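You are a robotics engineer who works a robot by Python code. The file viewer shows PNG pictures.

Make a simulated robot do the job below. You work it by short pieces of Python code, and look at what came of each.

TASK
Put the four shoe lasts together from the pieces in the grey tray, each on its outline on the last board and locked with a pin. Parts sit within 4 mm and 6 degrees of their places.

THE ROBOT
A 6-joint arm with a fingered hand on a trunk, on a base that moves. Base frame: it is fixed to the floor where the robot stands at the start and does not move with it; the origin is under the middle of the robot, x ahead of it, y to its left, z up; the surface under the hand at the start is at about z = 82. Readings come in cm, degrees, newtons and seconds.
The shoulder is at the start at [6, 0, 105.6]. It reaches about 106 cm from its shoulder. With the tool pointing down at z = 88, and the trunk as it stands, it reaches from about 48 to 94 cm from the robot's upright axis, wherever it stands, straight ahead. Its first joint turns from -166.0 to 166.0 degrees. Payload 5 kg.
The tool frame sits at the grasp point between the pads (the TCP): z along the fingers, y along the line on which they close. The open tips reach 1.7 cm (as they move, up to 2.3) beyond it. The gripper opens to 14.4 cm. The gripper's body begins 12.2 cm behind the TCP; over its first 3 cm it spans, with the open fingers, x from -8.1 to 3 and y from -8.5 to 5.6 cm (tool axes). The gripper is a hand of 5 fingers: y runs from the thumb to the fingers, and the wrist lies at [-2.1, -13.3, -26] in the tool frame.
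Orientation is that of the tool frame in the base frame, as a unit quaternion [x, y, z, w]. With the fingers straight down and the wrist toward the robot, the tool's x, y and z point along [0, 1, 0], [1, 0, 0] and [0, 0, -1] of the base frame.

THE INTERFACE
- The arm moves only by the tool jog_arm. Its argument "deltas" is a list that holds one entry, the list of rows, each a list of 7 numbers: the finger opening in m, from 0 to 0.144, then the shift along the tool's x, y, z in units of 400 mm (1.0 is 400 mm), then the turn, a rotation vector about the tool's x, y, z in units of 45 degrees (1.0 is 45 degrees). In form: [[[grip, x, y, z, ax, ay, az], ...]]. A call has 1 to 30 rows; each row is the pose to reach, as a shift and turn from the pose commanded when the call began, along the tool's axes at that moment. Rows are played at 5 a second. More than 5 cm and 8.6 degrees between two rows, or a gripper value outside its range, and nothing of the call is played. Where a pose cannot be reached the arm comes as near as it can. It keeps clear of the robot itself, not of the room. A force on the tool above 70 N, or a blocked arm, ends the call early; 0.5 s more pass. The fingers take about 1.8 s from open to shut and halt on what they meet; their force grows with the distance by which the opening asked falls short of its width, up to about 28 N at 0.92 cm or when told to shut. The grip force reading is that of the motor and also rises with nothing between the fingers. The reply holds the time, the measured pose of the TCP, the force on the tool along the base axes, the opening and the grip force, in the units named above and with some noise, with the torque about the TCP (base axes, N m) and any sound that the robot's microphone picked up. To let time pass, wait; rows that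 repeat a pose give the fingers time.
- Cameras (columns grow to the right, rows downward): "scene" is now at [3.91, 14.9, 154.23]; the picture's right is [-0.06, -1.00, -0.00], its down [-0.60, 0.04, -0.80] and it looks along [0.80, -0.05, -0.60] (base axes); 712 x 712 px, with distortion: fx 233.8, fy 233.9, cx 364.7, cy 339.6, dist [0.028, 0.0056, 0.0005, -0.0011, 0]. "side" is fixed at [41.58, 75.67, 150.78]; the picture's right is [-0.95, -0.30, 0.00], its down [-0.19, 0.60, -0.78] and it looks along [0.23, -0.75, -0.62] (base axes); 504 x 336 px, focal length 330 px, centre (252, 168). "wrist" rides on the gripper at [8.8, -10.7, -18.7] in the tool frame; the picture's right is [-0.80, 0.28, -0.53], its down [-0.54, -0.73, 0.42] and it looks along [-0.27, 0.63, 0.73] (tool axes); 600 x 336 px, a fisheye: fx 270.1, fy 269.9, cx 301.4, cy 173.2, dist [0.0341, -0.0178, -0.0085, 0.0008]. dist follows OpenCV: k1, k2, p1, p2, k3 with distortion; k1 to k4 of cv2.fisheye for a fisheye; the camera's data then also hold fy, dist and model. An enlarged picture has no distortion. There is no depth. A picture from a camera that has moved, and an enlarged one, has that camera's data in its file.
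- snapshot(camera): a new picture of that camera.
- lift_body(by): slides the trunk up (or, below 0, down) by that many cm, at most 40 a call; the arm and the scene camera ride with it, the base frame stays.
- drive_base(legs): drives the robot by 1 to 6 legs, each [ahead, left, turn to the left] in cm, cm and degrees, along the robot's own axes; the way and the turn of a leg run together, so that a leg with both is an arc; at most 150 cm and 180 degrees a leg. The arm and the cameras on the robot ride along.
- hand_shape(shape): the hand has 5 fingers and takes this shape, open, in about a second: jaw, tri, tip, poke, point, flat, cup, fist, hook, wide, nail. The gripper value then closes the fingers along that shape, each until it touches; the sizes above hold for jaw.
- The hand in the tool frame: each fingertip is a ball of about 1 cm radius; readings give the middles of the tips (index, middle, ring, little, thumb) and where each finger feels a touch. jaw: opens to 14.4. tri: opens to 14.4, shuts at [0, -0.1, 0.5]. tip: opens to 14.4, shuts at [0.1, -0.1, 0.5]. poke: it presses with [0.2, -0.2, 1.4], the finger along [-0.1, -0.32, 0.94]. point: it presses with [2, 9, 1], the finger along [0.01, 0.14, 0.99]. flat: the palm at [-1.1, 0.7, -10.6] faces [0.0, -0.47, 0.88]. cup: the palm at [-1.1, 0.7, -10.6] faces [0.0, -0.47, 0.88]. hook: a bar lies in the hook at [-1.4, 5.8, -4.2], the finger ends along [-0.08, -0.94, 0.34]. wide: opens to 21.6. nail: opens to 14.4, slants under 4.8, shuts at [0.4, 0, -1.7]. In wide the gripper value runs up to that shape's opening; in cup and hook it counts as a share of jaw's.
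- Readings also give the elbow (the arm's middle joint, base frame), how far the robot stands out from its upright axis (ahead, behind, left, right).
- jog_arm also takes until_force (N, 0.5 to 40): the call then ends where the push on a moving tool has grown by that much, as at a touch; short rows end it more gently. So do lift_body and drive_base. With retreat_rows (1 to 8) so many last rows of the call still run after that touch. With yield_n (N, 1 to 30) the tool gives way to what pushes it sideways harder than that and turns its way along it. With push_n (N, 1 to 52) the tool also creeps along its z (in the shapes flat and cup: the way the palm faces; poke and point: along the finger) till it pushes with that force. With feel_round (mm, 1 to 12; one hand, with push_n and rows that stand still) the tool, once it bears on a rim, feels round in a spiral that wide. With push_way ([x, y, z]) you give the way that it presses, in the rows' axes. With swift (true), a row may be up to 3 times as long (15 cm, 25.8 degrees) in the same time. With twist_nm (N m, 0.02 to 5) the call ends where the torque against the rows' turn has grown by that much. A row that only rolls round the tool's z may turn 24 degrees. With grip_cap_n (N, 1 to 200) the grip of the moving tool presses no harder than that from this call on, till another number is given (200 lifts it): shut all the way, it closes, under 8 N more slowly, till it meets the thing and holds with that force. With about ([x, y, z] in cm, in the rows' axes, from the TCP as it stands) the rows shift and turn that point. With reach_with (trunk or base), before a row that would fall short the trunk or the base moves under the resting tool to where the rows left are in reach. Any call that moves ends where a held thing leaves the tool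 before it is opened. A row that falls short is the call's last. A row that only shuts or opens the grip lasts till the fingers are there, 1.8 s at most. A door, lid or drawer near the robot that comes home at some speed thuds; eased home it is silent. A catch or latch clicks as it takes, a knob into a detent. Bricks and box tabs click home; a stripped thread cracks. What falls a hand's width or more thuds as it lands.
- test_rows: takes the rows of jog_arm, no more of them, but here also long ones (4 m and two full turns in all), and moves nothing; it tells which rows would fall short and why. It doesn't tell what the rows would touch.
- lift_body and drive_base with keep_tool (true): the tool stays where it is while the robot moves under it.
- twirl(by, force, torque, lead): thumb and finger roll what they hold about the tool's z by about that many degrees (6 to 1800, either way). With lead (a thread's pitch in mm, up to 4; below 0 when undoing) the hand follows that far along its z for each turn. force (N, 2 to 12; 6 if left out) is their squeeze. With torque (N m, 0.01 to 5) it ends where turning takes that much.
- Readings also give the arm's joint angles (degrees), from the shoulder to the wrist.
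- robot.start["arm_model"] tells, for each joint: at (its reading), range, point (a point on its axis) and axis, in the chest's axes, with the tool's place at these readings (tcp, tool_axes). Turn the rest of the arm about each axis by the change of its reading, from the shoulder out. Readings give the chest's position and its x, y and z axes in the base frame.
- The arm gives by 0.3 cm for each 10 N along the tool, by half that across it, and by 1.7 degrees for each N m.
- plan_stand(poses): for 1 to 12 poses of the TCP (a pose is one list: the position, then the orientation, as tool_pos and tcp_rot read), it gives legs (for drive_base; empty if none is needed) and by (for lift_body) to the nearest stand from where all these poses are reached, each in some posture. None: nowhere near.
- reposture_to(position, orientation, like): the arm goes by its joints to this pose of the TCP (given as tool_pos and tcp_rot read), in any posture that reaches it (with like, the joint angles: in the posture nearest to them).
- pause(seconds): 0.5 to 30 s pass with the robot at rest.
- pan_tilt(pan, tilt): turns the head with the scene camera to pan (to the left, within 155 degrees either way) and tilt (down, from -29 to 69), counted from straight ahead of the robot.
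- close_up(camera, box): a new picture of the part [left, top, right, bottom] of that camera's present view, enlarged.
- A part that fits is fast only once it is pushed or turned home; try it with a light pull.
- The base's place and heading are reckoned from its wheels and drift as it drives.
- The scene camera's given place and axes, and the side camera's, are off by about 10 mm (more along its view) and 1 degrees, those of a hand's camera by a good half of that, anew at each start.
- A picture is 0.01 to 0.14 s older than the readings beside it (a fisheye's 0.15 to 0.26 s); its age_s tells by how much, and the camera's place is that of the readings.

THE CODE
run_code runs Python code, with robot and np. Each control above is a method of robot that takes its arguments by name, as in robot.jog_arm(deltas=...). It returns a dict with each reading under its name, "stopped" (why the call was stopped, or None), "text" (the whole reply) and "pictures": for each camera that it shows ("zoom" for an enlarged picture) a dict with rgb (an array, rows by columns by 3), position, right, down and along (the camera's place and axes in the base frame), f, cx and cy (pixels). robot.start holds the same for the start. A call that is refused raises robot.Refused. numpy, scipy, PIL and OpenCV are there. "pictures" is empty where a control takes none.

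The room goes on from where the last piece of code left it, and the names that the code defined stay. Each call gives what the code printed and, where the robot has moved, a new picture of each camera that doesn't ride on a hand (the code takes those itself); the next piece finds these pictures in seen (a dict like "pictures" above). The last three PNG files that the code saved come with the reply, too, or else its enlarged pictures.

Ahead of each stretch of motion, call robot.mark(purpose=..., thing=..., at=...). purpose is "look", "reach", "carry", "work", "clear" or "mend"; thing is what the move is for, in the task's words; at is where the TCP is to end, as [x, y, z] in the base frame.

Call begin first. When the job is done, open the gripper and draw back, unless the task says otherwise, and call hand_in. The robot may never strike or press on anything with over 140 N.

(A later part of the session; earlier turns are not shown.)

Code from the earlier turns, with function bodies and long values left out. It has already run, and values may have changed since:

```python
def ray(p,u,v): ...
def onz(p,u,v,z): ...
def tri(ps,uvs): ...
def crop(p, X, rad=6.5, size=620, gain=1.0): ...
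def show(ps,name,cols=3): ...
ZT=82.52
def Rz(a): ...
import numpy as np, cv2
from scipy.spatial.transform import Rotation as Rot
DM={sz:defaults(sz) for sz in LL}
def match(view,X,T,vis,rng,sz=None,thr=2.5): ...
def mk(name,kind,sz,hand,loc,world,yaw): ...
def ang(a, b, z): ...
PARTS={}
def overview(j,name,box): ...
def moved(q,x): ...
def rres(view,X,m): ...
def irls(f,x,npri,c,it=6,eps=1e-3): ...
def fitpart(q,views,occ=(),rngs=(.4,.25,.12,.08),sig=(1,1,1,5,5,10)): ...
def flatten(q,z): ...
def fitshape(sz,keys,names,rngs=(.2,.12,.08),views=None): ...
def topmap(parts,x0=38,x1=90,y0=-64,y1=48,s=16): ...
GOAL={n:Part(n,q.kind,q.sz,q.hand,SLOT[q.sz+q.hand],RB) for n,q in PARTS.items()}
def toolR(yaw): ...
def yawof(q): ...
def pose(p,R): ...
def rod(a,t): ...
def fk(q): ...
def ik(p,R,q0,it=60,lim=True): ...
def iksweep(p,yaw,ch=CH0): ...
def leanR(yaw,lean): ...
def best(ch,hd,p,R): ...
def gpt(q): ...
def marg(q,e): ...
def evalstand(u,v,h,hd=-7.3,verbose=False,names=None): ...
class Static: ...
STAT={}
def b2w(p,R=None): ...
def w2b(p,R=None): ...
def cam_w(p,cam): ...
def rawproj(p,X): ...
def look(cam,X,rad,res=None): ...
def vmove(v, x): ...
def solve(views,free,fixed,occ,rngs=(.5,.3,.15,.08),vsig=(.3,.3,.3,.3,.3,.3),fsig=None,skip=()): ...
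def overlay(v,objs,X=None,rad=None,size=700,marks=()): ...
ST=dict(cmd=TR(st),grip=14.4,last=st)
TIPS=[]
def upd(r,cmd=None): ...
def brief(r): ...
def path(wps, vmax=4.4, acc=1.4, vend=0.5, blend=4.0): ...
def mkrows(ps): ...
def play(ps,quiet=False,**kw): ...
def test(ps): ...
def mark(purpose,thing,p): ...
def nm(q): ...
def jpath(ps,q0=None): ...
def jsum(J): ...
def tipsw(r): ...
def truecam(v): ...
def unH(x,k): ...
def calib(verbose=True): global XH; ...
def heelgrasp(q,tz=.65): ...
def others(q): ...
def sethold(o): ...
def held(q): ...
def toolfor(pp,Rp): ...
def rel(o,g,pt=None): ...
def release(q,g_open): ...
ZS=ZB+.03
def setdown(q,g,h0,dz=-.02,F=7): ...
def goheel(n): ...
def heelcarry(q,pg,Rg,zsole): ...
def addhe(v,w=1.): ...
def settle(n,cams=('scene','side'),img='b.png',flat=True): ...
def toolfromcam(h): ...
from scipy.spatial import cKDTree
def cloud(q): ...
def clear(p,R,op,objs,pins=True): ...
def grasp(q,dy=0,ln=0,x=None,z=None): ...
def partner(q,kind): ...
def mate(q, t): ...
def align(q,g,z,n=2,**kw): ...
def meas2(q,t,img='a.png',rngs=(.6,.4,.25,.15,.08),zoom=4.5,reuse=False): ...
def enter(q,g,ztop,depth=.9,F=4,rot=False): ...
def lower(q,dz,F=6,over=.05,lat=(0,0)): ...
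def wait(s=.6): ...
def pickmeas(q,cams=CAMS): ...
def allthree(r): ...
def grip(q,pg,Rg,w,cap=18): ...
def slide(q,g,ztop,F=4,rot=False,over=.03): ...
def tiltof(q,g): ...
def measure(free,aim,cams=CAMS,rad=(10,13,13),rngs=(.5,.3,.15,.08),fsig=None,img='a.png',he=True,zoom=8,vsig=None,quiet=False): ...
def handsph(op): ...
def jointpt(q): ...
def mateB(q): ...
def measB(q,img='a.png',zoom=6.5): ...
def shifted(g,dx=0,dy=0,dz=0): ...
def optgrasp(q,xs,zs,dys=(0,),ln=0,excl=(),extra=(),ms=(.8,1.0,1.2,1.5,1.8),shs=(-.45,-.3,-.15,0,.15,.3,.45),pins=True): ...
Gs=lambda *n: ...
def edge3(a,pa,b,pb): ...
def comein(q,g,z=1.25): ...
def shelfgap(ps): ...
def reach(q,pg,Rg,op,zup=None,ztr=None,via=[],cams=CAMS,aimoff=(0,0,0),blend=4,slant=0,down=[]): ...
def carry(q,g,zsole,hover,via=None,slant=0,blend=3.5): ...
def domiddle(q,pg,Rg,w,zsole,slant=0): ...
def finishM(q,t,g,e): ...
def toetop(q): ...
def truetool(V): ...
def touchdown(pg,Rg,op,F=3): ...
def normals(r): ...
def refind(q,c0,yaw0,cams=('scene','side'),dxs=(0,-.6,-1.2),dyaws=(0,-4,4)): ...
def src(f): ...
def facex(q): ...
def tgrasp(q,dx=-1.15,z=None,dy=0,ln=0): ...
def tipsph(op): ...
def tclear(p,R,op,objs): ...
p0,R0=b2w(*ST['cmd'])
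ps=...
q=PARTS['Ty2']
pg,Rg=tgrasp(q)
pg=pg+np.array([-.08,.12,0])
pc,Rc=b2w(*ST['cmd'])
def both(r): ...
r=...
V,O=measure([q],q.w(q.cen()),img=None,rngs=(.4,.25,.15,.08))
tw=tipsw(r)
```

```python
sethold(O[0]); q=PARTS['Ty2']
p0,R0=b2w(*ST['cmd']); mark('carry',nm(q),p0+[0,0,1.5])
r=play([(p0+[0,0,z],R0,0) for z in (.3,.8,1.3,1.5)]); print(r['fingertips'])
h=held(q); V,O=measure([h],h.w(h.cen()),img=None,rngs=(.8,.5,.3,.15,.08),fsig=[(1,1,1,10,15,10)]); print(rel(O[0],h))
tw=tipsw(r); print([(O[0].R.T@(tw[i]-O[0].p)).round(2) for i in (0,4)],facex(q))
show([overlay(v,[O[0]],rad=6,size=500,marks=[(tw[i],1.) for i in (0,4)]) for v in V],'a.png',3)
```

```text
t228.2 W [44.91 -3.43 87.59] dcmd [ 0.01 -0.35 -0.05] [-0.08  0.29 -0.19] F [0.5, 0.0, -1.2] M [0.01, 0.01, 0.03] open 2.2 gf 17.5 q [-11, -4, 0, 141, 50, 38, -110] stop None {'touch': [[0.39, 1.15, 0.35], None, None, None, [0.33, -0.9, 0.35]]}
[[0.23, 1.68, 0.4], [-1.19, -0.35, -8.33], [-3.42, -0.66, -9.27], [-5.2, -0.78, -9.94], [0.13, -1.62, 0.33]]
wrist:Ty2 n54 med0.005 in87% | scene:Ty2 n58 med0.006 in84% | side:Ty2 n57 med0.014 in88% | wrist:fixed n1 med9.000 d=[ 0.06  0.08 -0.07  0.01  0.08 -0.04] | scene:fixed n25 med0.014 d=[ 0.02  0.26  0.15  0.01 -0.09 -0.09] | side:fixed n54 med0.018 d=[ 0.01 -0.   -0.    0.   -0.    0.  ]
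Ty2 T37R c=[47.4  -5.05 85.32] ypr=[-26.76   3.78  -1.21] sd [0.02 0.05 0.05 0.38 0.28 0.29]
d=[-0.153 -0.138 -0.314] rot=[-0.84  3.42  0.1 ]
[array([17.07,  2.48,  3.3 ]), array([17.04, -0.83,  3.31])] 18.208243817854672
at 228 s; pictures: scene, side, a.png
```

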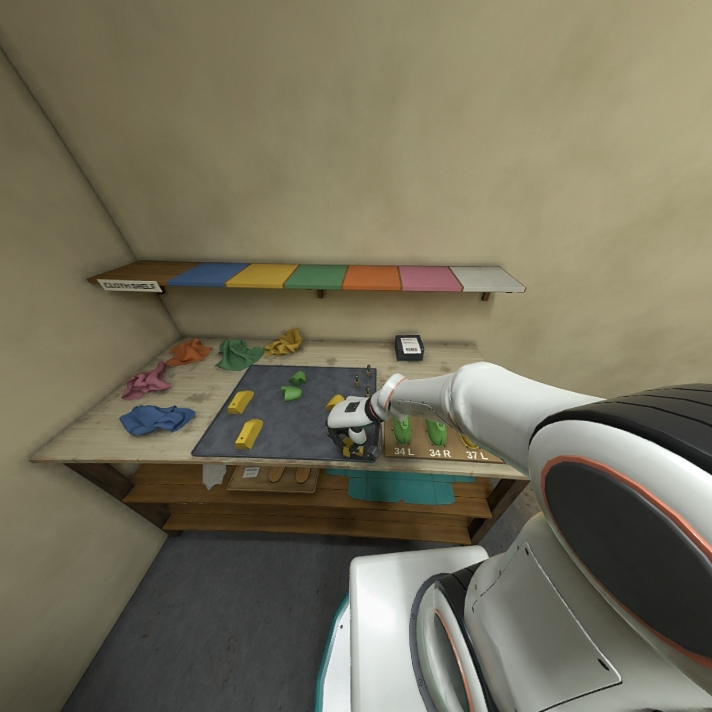

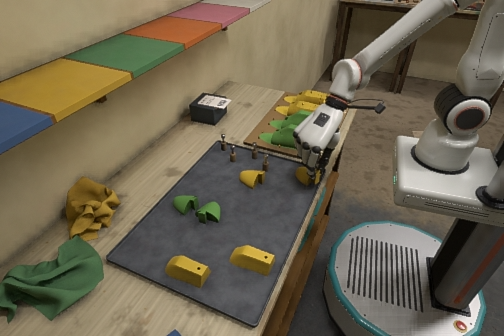

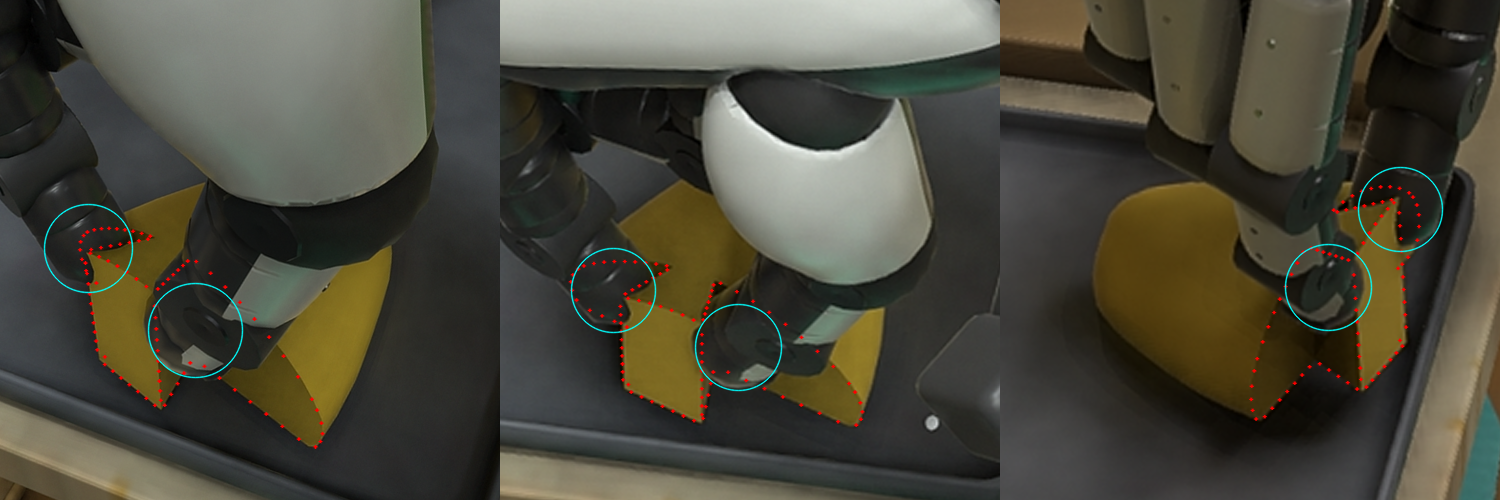

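```python
sethold(O[0]); q=PARTS['Ty2']; r=wait(.6); brief(r)
h=held(q); V,O=measure([h],h.w(h.cen()),img=None,rngs=(.8,.5,.3,.15,.08),fsig=[(1,1,1,10,15,10)]); print(rel(O[0],h))
tw=tipsw(r); print([(O[0].R.T@(tw[i]-O[0].p)).round(2) for i in (0,4)],facex(q))
show([overlay(v,[O[0]],rad=6,size=500,marks=[(tw[i],1.) for i in (0,4)]) for v in V],'a.png',3)
```

```text
t228.8 W [44.92 -3.42 87.56] dcmd [ 0.02 -0.34 -0.08] [-0.08  0.29 -0.19] F [-0.4, 0.3, -0.9] M [0.0, 0.0, -0.02] open 2.22 gf 18.4 q [-11, -4, 0, 141, 50, 38, -110] stop None {'touch': [[0.4, 1.06, 0.39], None, None, None, [0.28, -0.86, 0.26]]}
wrist:Ty2 n54 med0.004 in85% | scene:Ty2 n58 med0.007 in83% | side:Ty2 n57 med0.012 in89% | wrist:fixed n1 med9.000 d=[ 0.04  0.07 -0.02  0.    0.06 -0.03] | scene:fixed n25 med0.014 d=[-0.01  0.25  0.17  0.01 -0.09 -0.1 ] | side:fixed n53 med0.020 d=[ 0.01  0.   -0.    0.    0.    0.  ]
Ty2 T37R c=[47.38 -5.05 85.32] ypr=[-26.79   3.86  -1.27] sd [0.03 0.05 0.05 0.38 0.28 0.28]
d=[-0.011 -0.007  0.001] rot=[-0.05  0.08 -0.03]
[array([17.08,  2.49,  3.26]), array([17.06, -0.81,  3.27])] 18.208243817854672
at 229 s; pictures: scene, side, a.png
```

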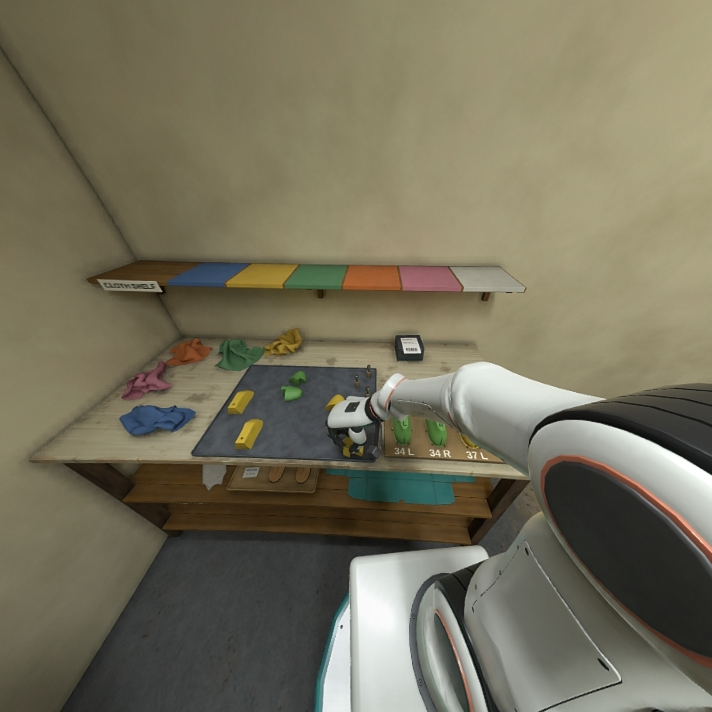

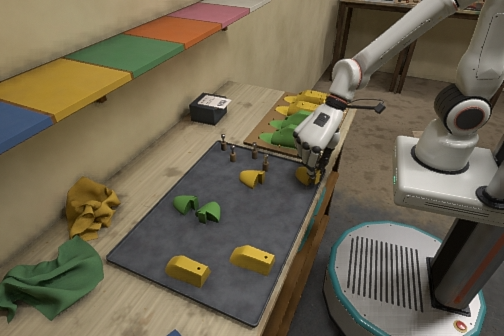

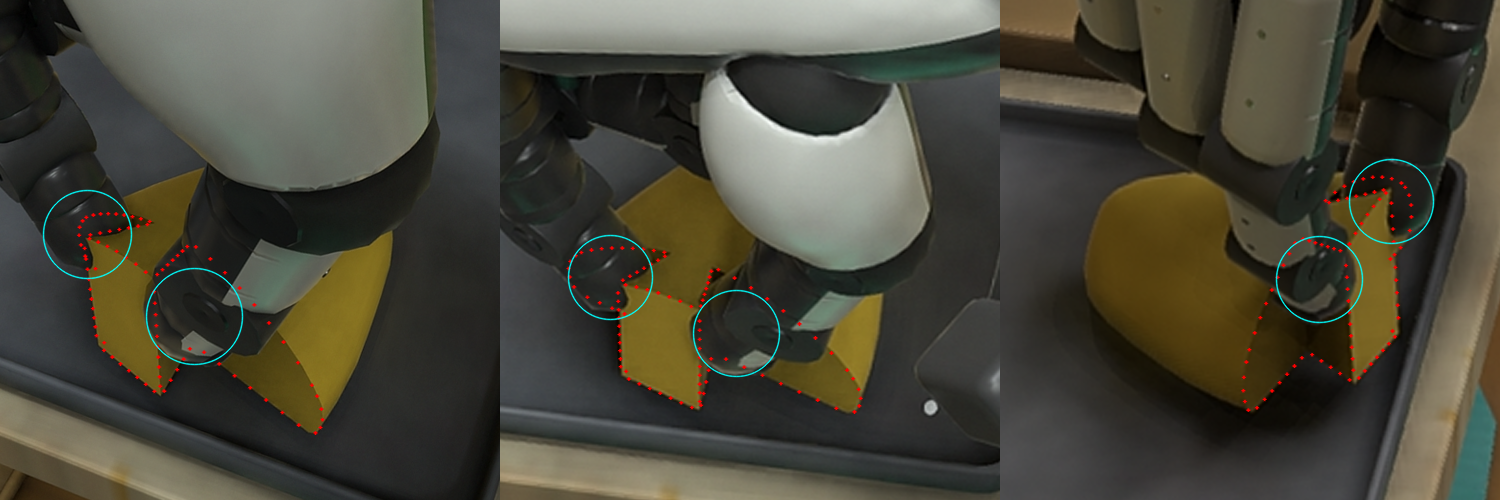

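```python
sethold(O[0]); q=PARTS['Ty2']; t=partner(q,'M'); g=mate(q,t); print(rel(g,GOAL[q.name]))
r=carry(q,g,92.4,toetop(q)+1.0); r=wait(.6); brief(r)
t,g,e=meas2(q,t)
```

```text
d=[0.022 0.185 0.   ] rot=[ 0.    0.   -0.41]
18 end [  44.   44.   65.   -4.  112. -167.] min [ -11.  -11.   64.   -4.   38. -167.] max [ 44.  44. 141.  49. 114. -98.] maxstep 9 err 0.00 sv 7.2 shelf 12.1 clear [5.0, 5.0, 5.0, 5.0, 3.6, 0.5, 0.4, 0.5, 0.5, 0.6, 0.7, 2.5, 2.6, 2.7, 3.1, 2.4, 1.4, 0.9]
t233.6 W [ 59.59 -54.91  92.42] dcmd [ 0.19 -0.25 -0.11] [ 0.2   0.28 -0.15] F [-0.1, -0.1, -1.0] M [0.0, 0.02, -0.01] open 2.18 gf 18.0 q [44, 45, 0, 64, -4, 113, -167] stop None {'touch': [[0.37, 1.2, 0.39], None, None, None, [0.28, -0.97, 0.3]]}
t234.2 W [ 59.7  -54.84  92.45] dcmd [ 0.3  -0.18 -0.08] [ 0.18  0.05 -0.04] F [-0.6, 0.0, -1.0] M [-0.02, 0.05, -0.01] open 2.0 gf 17.8 q [44, 45, 0, 64, -4, 113, -167] stop None {'touch': [[0.36, 1.06, 0.41], None, None, None, [0.35, -0.81, 0.28]]}
wrist:Ty2 n54 med0.008 in87% | wrist:My2 n117 med0.011 in91% | scene:Ty2 n63 med0.012 in89% | scene:My2 n112 med0.010 in90% | side:Ty2 n49 med0.012 in78% | side:My2 n104 med0.008 in91% | wrist:fixed n176 med0.008 d=[ 0.05  0.01  0.02  0.04 -0.02  0.05] | scene:fixed n272 med0.010 d=[-0.17  0.19  0.31 -0.06 -0.17  0.03] | side:fixed n306 med0.011 d=[ 0.01 -0.   -0.   -0.   -0.   -0.  ]
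Ty2 T37R c=[ 62.43 -55.61  90.08] ypr=[-9.06  2.86  2.2 ] sd [0.01 0.02 0.02 0.4  0.21 0.24]
My2 M37R c=[ 55.24 -55.26  85.64] ypr=[-7.18  0.01 -0.04] sd [0.01 0.01 0.01 0.09 0.07 0.09]
JOINT d=[-0.181  0.203  5.197] rot=[ 2.23  2.83 -1.43]  partner d=[ 0.025  0.194 -0.007] rot=[-0.04  0.01  0.08]
at 234 s; pictures: scene, side, a.png
```

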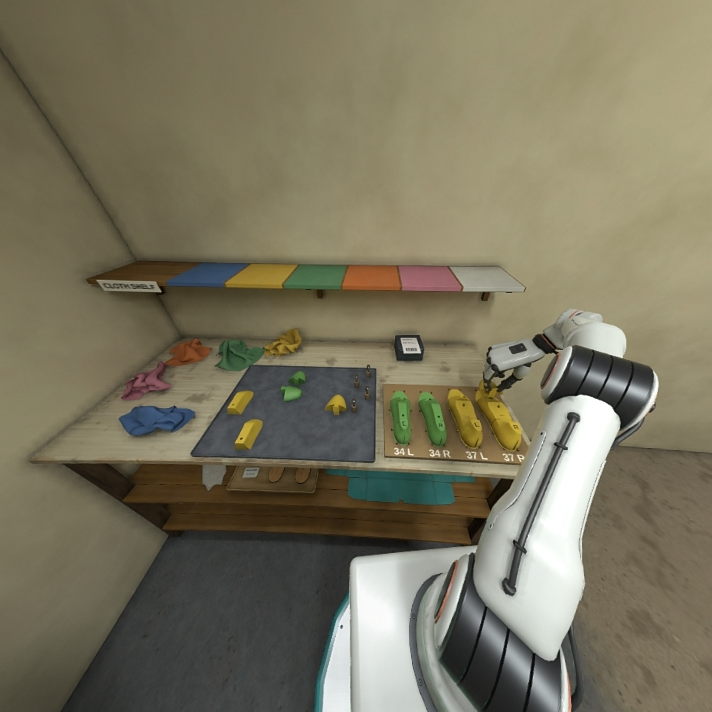

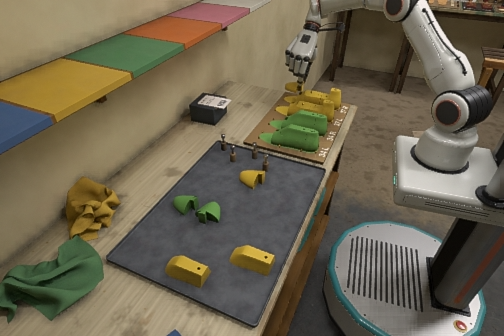

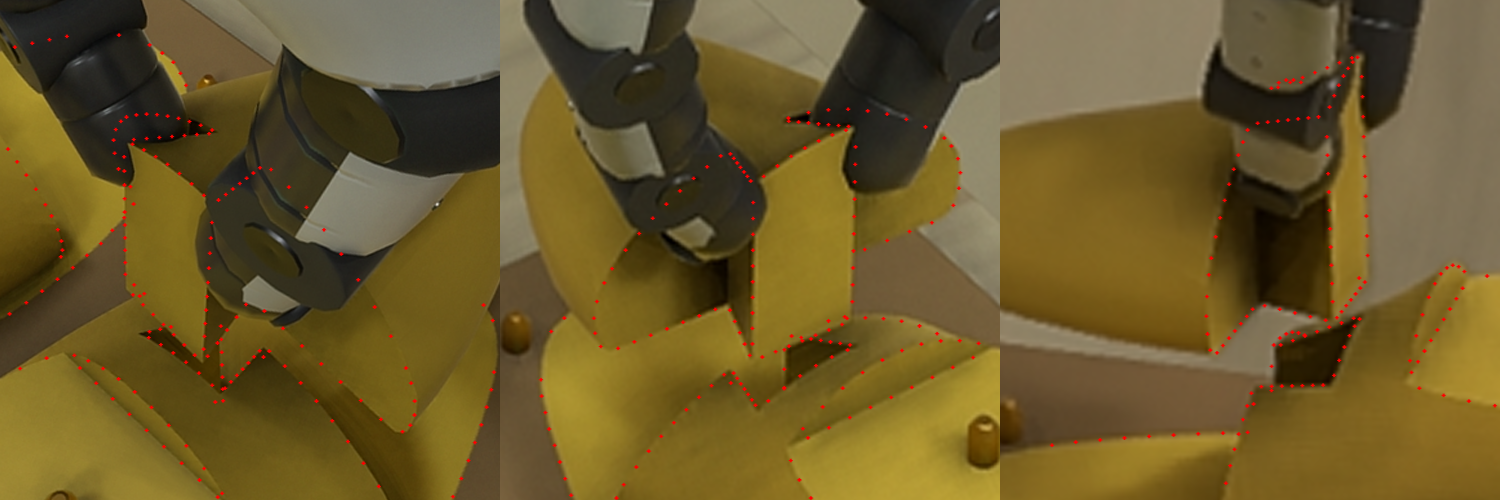

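```python
r=align(q,g,toetop(q)+.35,n=3,until_force=4); r=wait(.6); brief(r)
t,g,e=meas2(q,t)
```

```text
t235.3 W [ 59.51 -54.97  91.97] dcmd [ 0.13 -0.25 -0.06] [-0.13  0.24  0.12] F [1.0, -0.2, -0.8] M [-0.03, 0.04, -0.03] open 2.0 gf 18.3 q [43, 42, 0, 69, -2, 107, -168] stop None {'touch': [[0.43, 1.13, 0.43], None, None, None, [0.43, -0.84, 0.23]]}
t235.9 W [ 59.51 -54.98  91.98] dcmd [ 0.13 -0.26 -0.05] [-0.13  0.24  0.12] F [-0.1, 0.8, -1.3] M [-0.01, -0.01, 0.03] open 2.0 gf 18.0 q [43, 42, 0, 68, -2, 107, -168] stop None {'touch': [[0.39, 1.1, 0.42], None, None, None, [0.4, -0.82, 0.36]]}
wrist:Ty2 n58 med0.007 in84% | wrist:My2 n117 med0.010 in91% | scene:Ty2 n61 med0.011 in84% | scene:My2 n111 med0.010 in91% | side:Ty2 n45 med0.012 in76% | side:My2 n108 med0.007 in93% | wrist:fixed n162 med0.007 d=[ 0.01  0.13 -0.02  0.02 -0.09  0.14] | scene:fixed n286 med0.010 d=[-0.18  0.19  0.32 -0.07 -0.16  0.01] | side:fixed n316 med0.011 d=[ 0.01  0.   -0.01 -0.   -0.   -0.  ]
Ty2 T37R c=[ 62.49 -55.6   89.75] ypr=[-7.45  0.13 -0.28] sd [0.01 0.02 0.02 0.4  0.21 0.24]
My2 M37R c=[ 55.24 -55.25  85.64] ypr=[-7.17  0.01 -0.06] sd [0.01 0.01 0.01 0.09 0.07 0.09]
JOINT d=[-0.062  0.07   4.708] rot=[-0.28  0.13  0.22]  partner d=[ 0.026  0.196 -0.007] rot=[-0.06  0.01  0.09]
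at 236 s; pictures: scene, side, a.png
```

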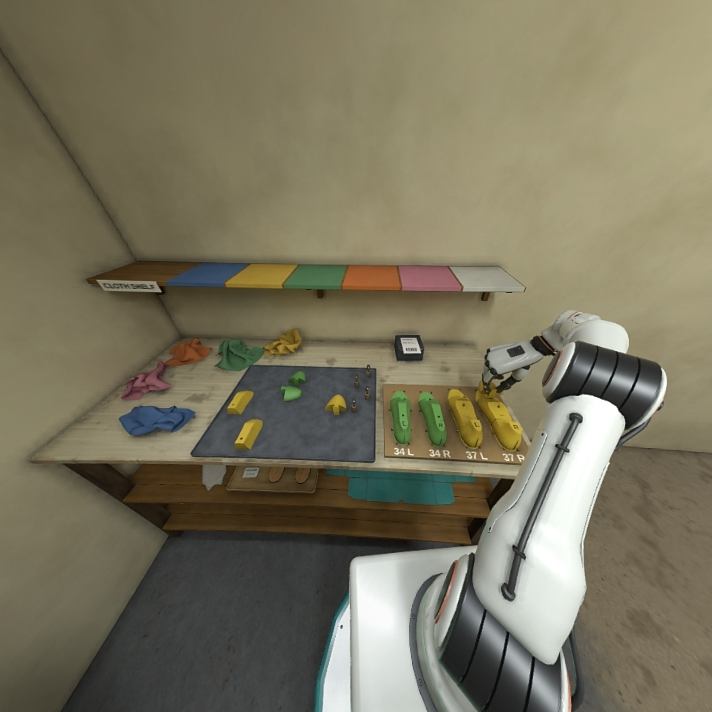

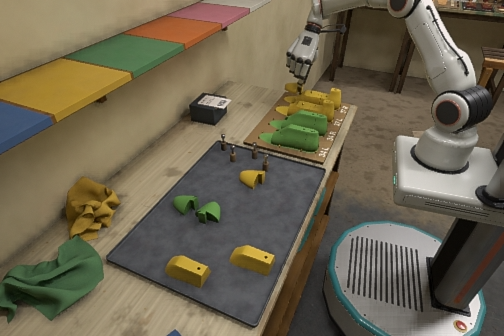

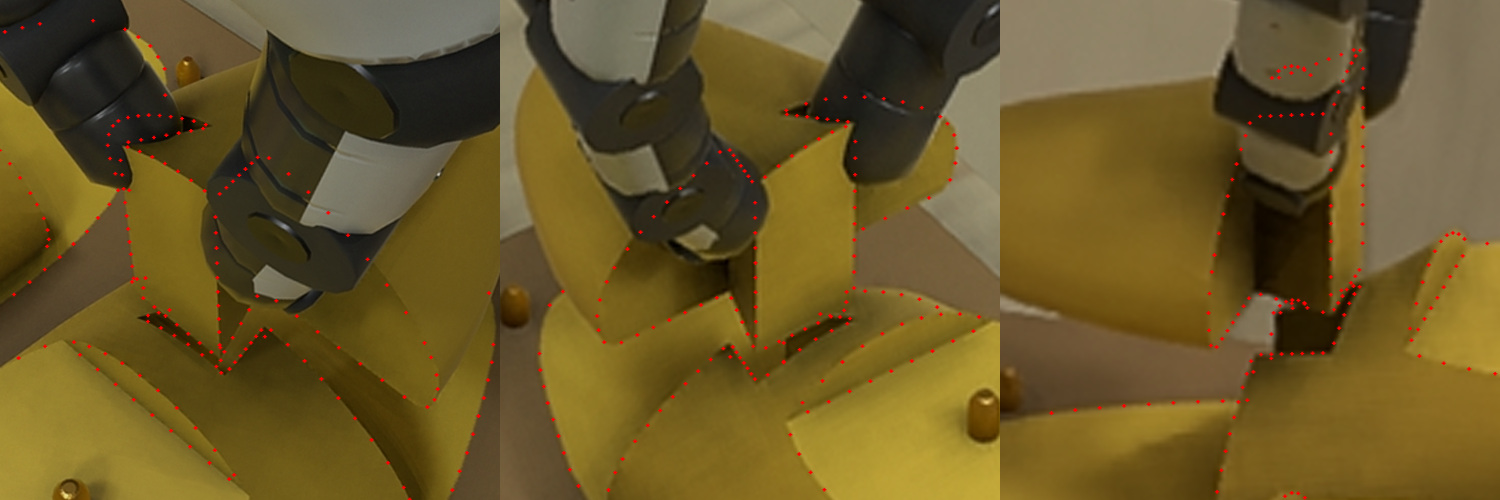

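```python
def tslide(q,g,zend=2.1,F=3.5,rot=False):
    cw=b2w(*ST['cmd']); h=held(q); J=jointpt(q); e=h.w(J)-g.w(J); z0=e[2]; zt=toetop(q)
    if rot: p1,R1=toolfor(g.p+[0,0,z0],g.R)
    else: p1,R1=cw[0]-[e[0],e[1],0],cw[1]
    Rm=Rot.from_matrix([cw[1],R1]).mean().as_matrix(); za=min(zt+.12,z0); n=max(int(np.ceil((zt-.55-zend)/.42)),1)
    zs=np.r_[np.linspace(z0,za,4)[2:],zt+.02,zt-.1,zt-.3,np.linspace(zt-.55,zend,n+1)]
    ps=[((cw[0]+p1)/2,Rm,0),(p1+[0,0,(za-z0)/3],R1,0)]+[(p1+[0,0,z-z0],R1,0) for z in zs]
    mark('carry',nm(q),p1+[0,0,zend-z0]); return play(ps,until_force=F)
r=tslide(q,g,2.1); print(r['fingertips'])
t,g,e=meas2(q,t)
```

```text
t239.0 W [ 59.6  -54.93  89.42] dcmd [ 0.18 -0.14 -0.  ] [-0.13  0.24  0.12] F [0.8, -0.6, -0.3] M [0.02, 0.03, 0.0] open 2.01 gf 17.7 q [43, 44, 0, 70, 0, 104, -168] stop None {'touch': [[0.37, 1.16, 0.41], None, None, None, [0.27, -0.76, 0.34]]}
[[0.23, 1.78, 0.44], [-1.19, -0.35, -8.33], [-3.42, -0.66, -9.27], [-5.2, -0.78, -9.94], [0.0, -1.58, 0.31]]
wrist:Ty2 n37 med0.018 in70% | wrist:My2 n113 med0.010 in88% | scene:Ty2 n24 med0.022 in62% | scene:My2 n96 med0.008 in94% | side:Ty2 n24 med0.019 in79% | side:My2 n90 med0.007 in99% | wrist:fixed n146 med0.008 d=[ 0.07  0.01  0.08  0.03 -0.07  0.16] | scene:fixed n316 med0.010 d=[-0.18  0.2   0.34 -0.1  -0.16  0.01] | side:fixed n352 med0.011 d=[ 0.01 -0.   -0.01 -0.   -0.   -0.01]
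Ty2 T37R c=[ 62.47 -55.86  87.31] ypr=[-9.08  0.43 -8.42] sd [0.02 0.03 0.04 0.58 0.4  0.36]
My2 M37R c=[ 55.24 -55.25  85.65] ypr=[-7.11 -0.02 -0.07] sd [0.01 0.01 0.01 0.08 0.08 0.11]
JOINT d=[-0.048 -0.352  2.228] rot=[-8.41  0.54 -1.43]  partner d=[ 0.027  0.205 -0.002] rot=[-0.07 -0.02  0.15]
at 239 s; pictures: scene, side, a.png
```

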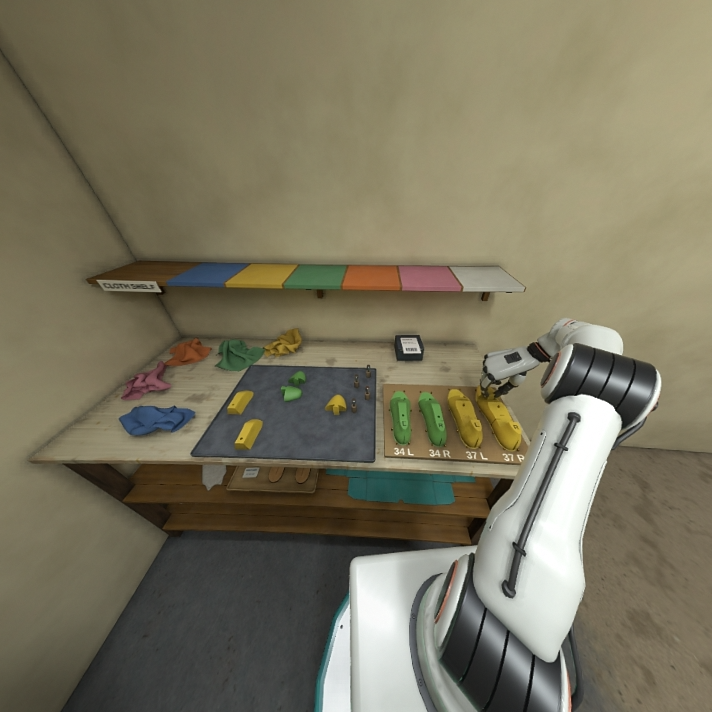

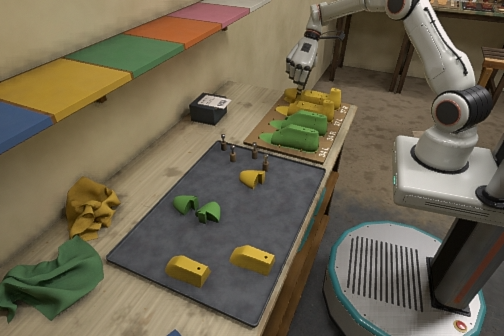

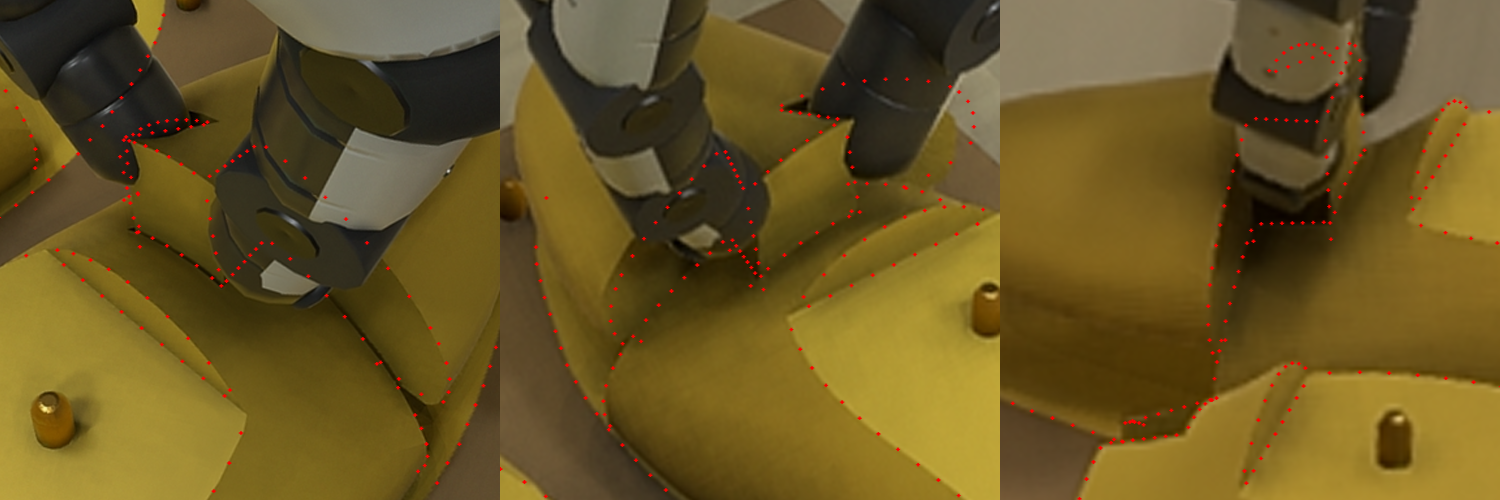

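```python
r=release(q,3.3); brief(r); print(r['fingertips'])
def toez(q,g,cams=('wrist','scene','side')):
    vs=[look(c,g.w(jointpt(q))+[0,0,2.5]+g.R[:,0]*1.5,10) for c in cams]
    return vs
vs=toez(q,g)
o=g.copy(); o2=g.copy(); o2.p=o2.p+[0,0,2.1]
show([overlay(v,[o,t],rad=6,size=500) for v in vs]+[crop(v,v['aim'],6,500) for v in vs],'a.png',3)
```

```text
t240.5 W [ 59.61 -54.93  89.45] dcmd [ 0.19 -0.14  0.03] [-0.14  0.02  0.12] F [0.4, -0.1, -0.8] M [-0.01, 0.0, 0.02] open 3.17 gf 0.0 q [43, 44, 0, 70, 0, 104, -168] stop None {}
[[0.09, 2.71, 0.61], [-1.14, -0.59, -7.04], [-3.55, -1.04, -8.17], [-5.19, -0.98, -9.1], [-0.1, -2.76, 0.47]]
at 241 s; pictures: scene, side, a.png
```

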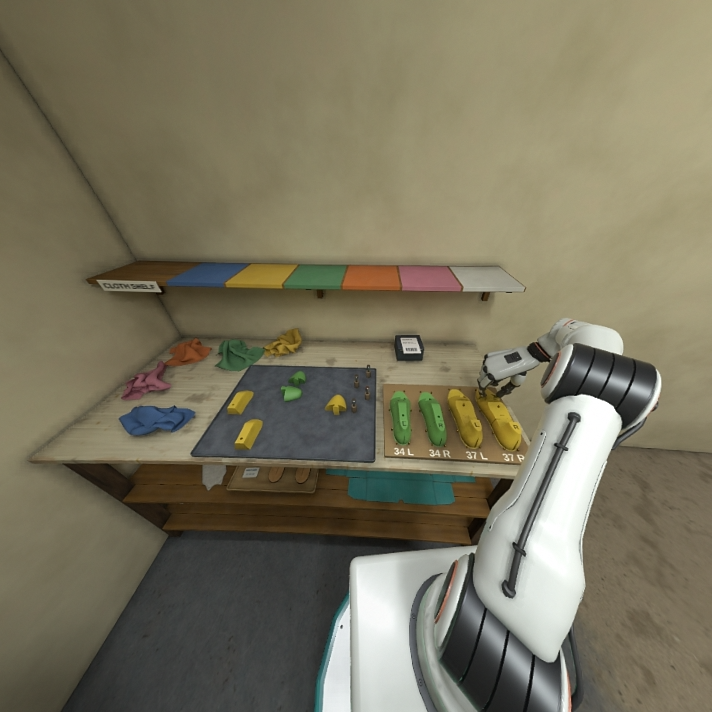

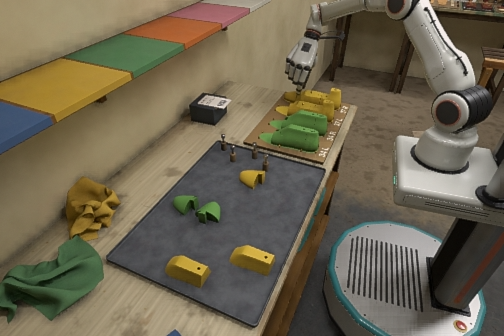

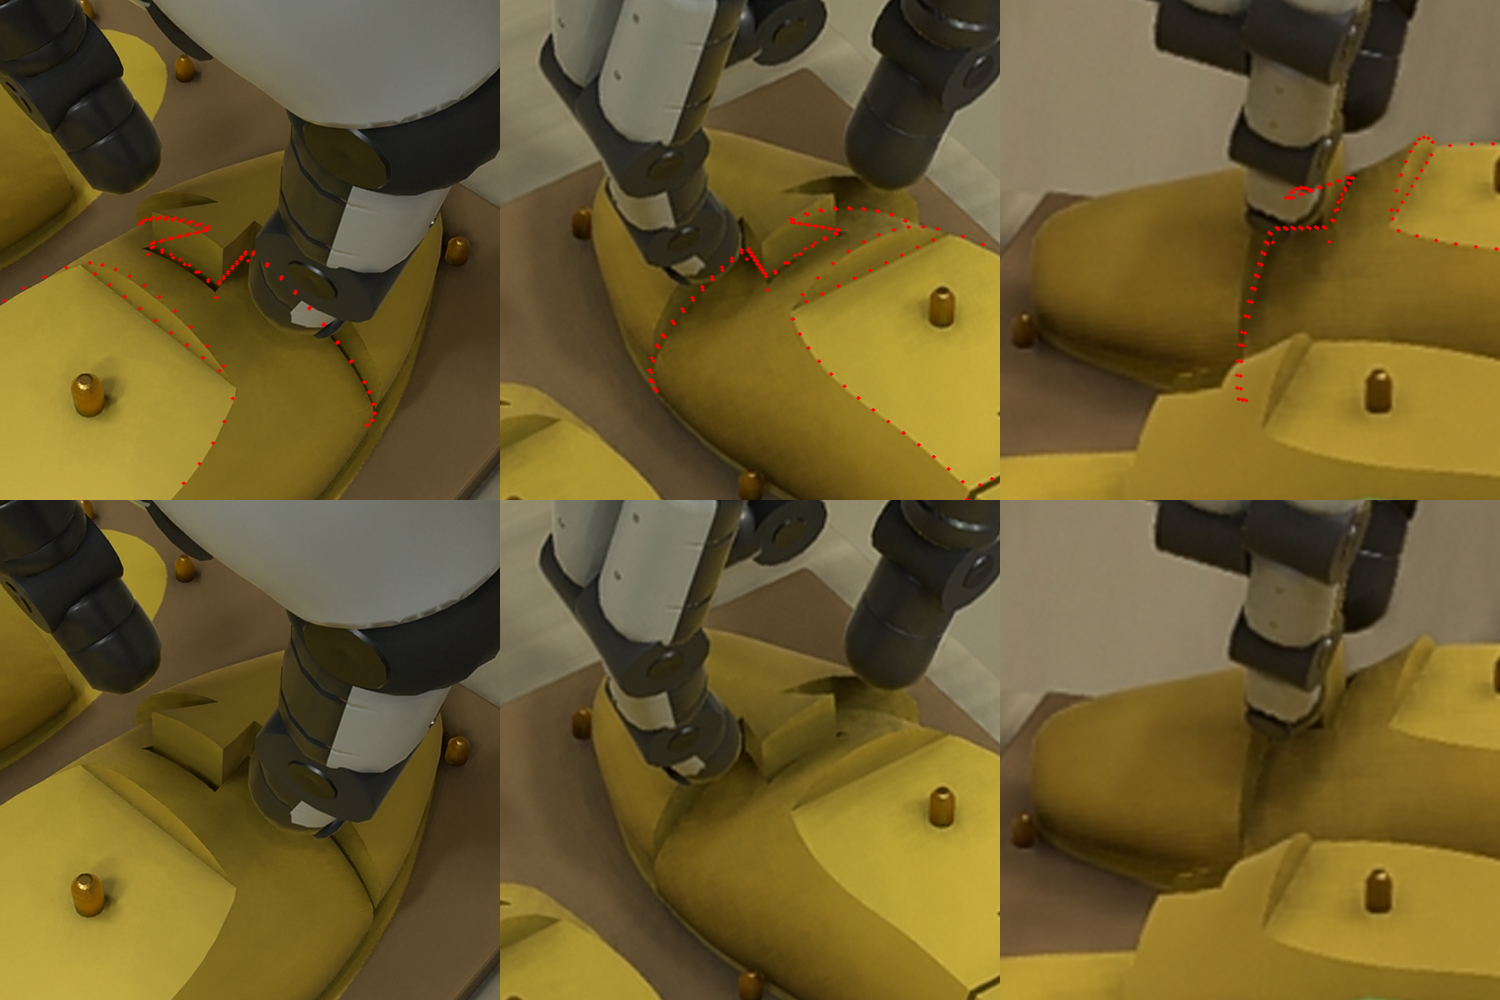

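```python
o=g.copy(); o.p=o.p+[0,0,1.0]; PARTS[q.name]=o
V,O=measure([o],o.w(jointpt(q))+[0,0,1.5]+o.R[:,0]*2,rngs=(.3,.2,.12,.08),fsig=[(.1,.1,1,1,2,1.5)],zoom=7,img='a.png'); print(rel(O[0],g,jointpt(q)))
show([crop(v,g.w([22.5,0.5,.5]),4.5,500,1.3) for v in V],'b.png',3)
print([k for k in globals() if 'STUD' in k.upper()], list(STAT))
```

```text
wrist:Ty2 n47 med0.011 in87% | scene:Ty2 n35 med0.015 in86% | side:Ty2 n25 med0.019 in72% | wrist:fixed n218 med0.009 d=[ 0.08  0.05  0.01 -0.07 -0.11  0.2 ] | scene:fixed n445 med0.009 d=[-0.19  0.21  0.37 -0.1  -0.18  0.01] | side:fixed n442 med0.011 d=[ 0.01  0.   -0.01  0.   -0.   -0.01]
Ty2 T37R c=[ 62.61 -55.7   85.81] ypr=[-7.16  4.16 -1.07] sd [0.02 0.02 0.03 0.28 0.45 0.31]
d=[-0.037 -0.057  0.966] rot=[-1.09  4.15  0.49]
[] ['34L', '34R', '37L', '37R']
at 241 s; pictures: a.png, b.png
```

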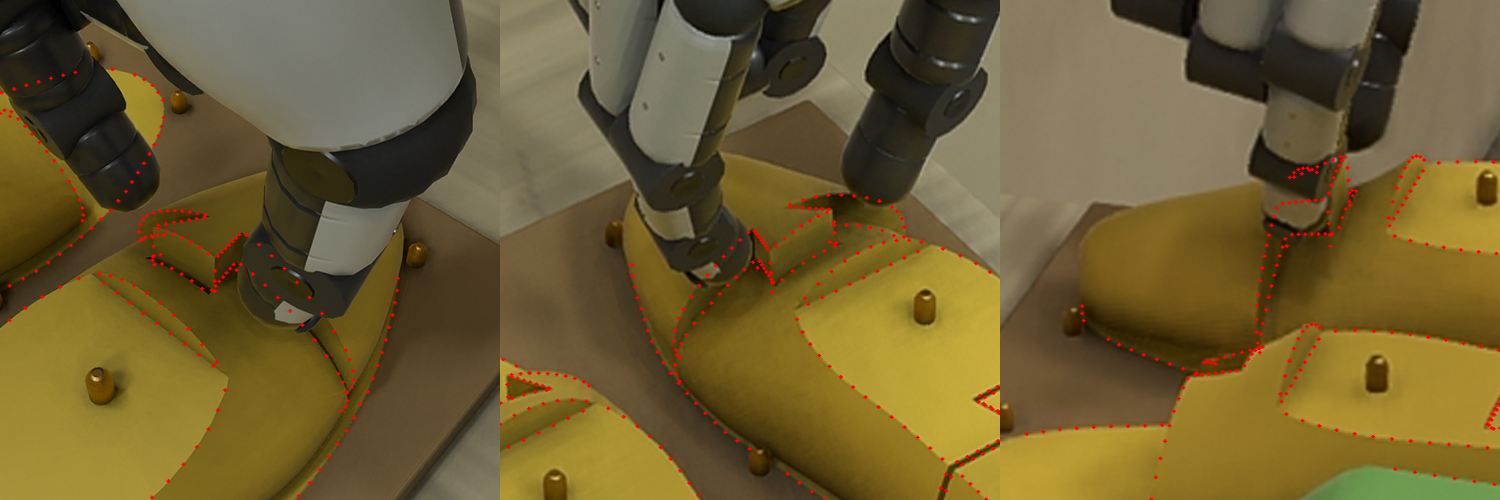

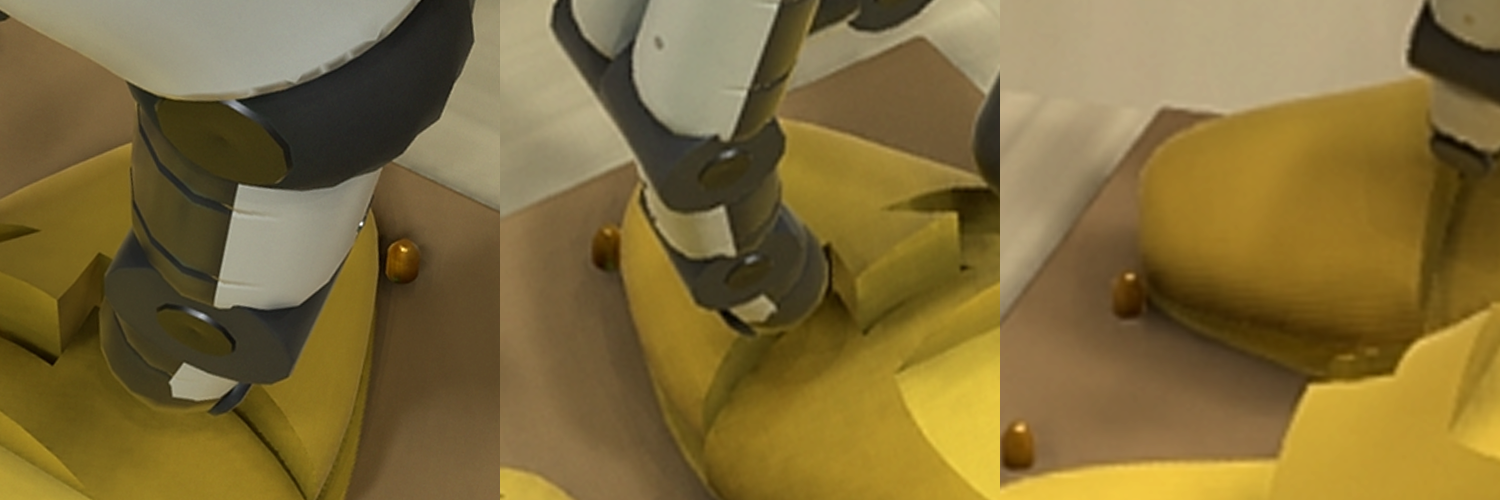

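```python
cs=[crop(v,g.w([22.5,0.5,.5]),4.5,500) for v in V]
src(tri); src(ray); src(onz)
try:
    X=tri([cs[1],cs[2]],[(107,228),(127,272)])
except Exception as ex: print(ex)
print(X)
```

```text
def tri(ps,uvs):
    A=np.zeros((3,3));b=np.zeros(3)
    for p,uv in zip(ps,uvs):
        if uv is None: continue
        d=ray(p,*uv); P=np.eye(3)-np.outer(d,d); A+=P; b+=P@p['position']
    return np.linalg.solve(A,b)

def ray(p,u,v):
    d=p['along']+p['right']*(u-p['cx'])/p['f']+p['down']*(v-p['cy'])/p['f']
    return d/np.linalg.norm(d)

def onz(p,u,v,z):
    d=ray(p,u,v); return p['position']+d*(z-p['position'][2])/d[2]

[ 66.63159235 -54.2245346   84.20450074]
at 241 s; pictures: none, as the robot has not moved
```

```python
G=GOAL[q.name]; Xl=G.R.T@(X-G.p); print('stud top in goal frame',Xl)
for o in (G,g,O[0]):
    C=cloud(o); print(np.linalg.norm(C[:,:2]-X[:2],axis=1).min().round(2), C[:,2].min()-ZS)
Xb=tri([cs[1],cs[2]],[(107,250),(127,300)]); print(G.R.T@(Xb-G.p), 'stud width cm', 30/500*9)
```

```text
stud top in goal frame [24.19993814  2.65391449  0.75450074]
0.55 0.010000000000005116
0.42 0.010000000000005116
0.44 0.4659603900532261
[24.20807933  2.65724809  0.20229154] stud width cm 0.54
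at 241 s; pictures: none, as the robot has not moved
```

```python
def tpress(q,g,zcur,F=6,over=.1):
    d=DM[q.sz]; p0,R0=b2w(*ST['cmd']); r=ST['last']; th=tipsw(r)[4]; off=th-p0   # thumb ball relative to the commanded TCP
    X=g.w(np.array([facex(q)-1.0,d['fo'],toetop(q)+1.0])*q.mir); pe=X-off-[0,0,over]; zc=max(pe[2]+over+zcur+.55,p0[2]); op=ST['grip']
    a=path([(np.r_[p0[:2],zc],R0,op),(np.r_[pe[:2],zc],R0,op),(np.r_[pe[:2],zc-.35],R0,op)],vmax=1.,acc=.6,vend=.3,blend=.5)
    n=int(np.ceil((zc-.35-pe[2])/.3)); b=[(np.r_[pe[:2],z],R0,op) for z in np.linspace(zc-.35,pe[2],n+1)[1:]]+[(pe,R0,op)]
    mark('work',nm(q),pe); r=play(a+b,until_force=F); print(r['fingertips'][4],'thumb bottom over toetop',round(tipsw(r)[4][2]-1-ZS-toetop(q),2)); return r
r=tpress(q,g,.97)
o=g.copy(); PARTS[q.name]=o
vs=toez(q,g); show([overlay(v,[o,t],rad=6,size=500) for v in vs]+[crop(v,v['aim'],6,500) for v in vs],'a.png',3)
```

```text
t243.9 W [ 59.91 -52.03  89.29] dcmd [ 0.33 -0.14  0.2 ] [-0.26  0.02  0.11] F [-0.3, 0.8, 3.7] M [-0.08, 0.0, 0.06] open 3.24 gf 0.1 q [41, 41, 0, 75, 2, 100, -166] stop None {'touch': [None, None, None, None, [0.4, -3.14, 1.77]]}
[-0.08, -2.7, 0.44] thumb bottom over toetop 0.1
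at 244 s; pictures: scene, side, a.png
```

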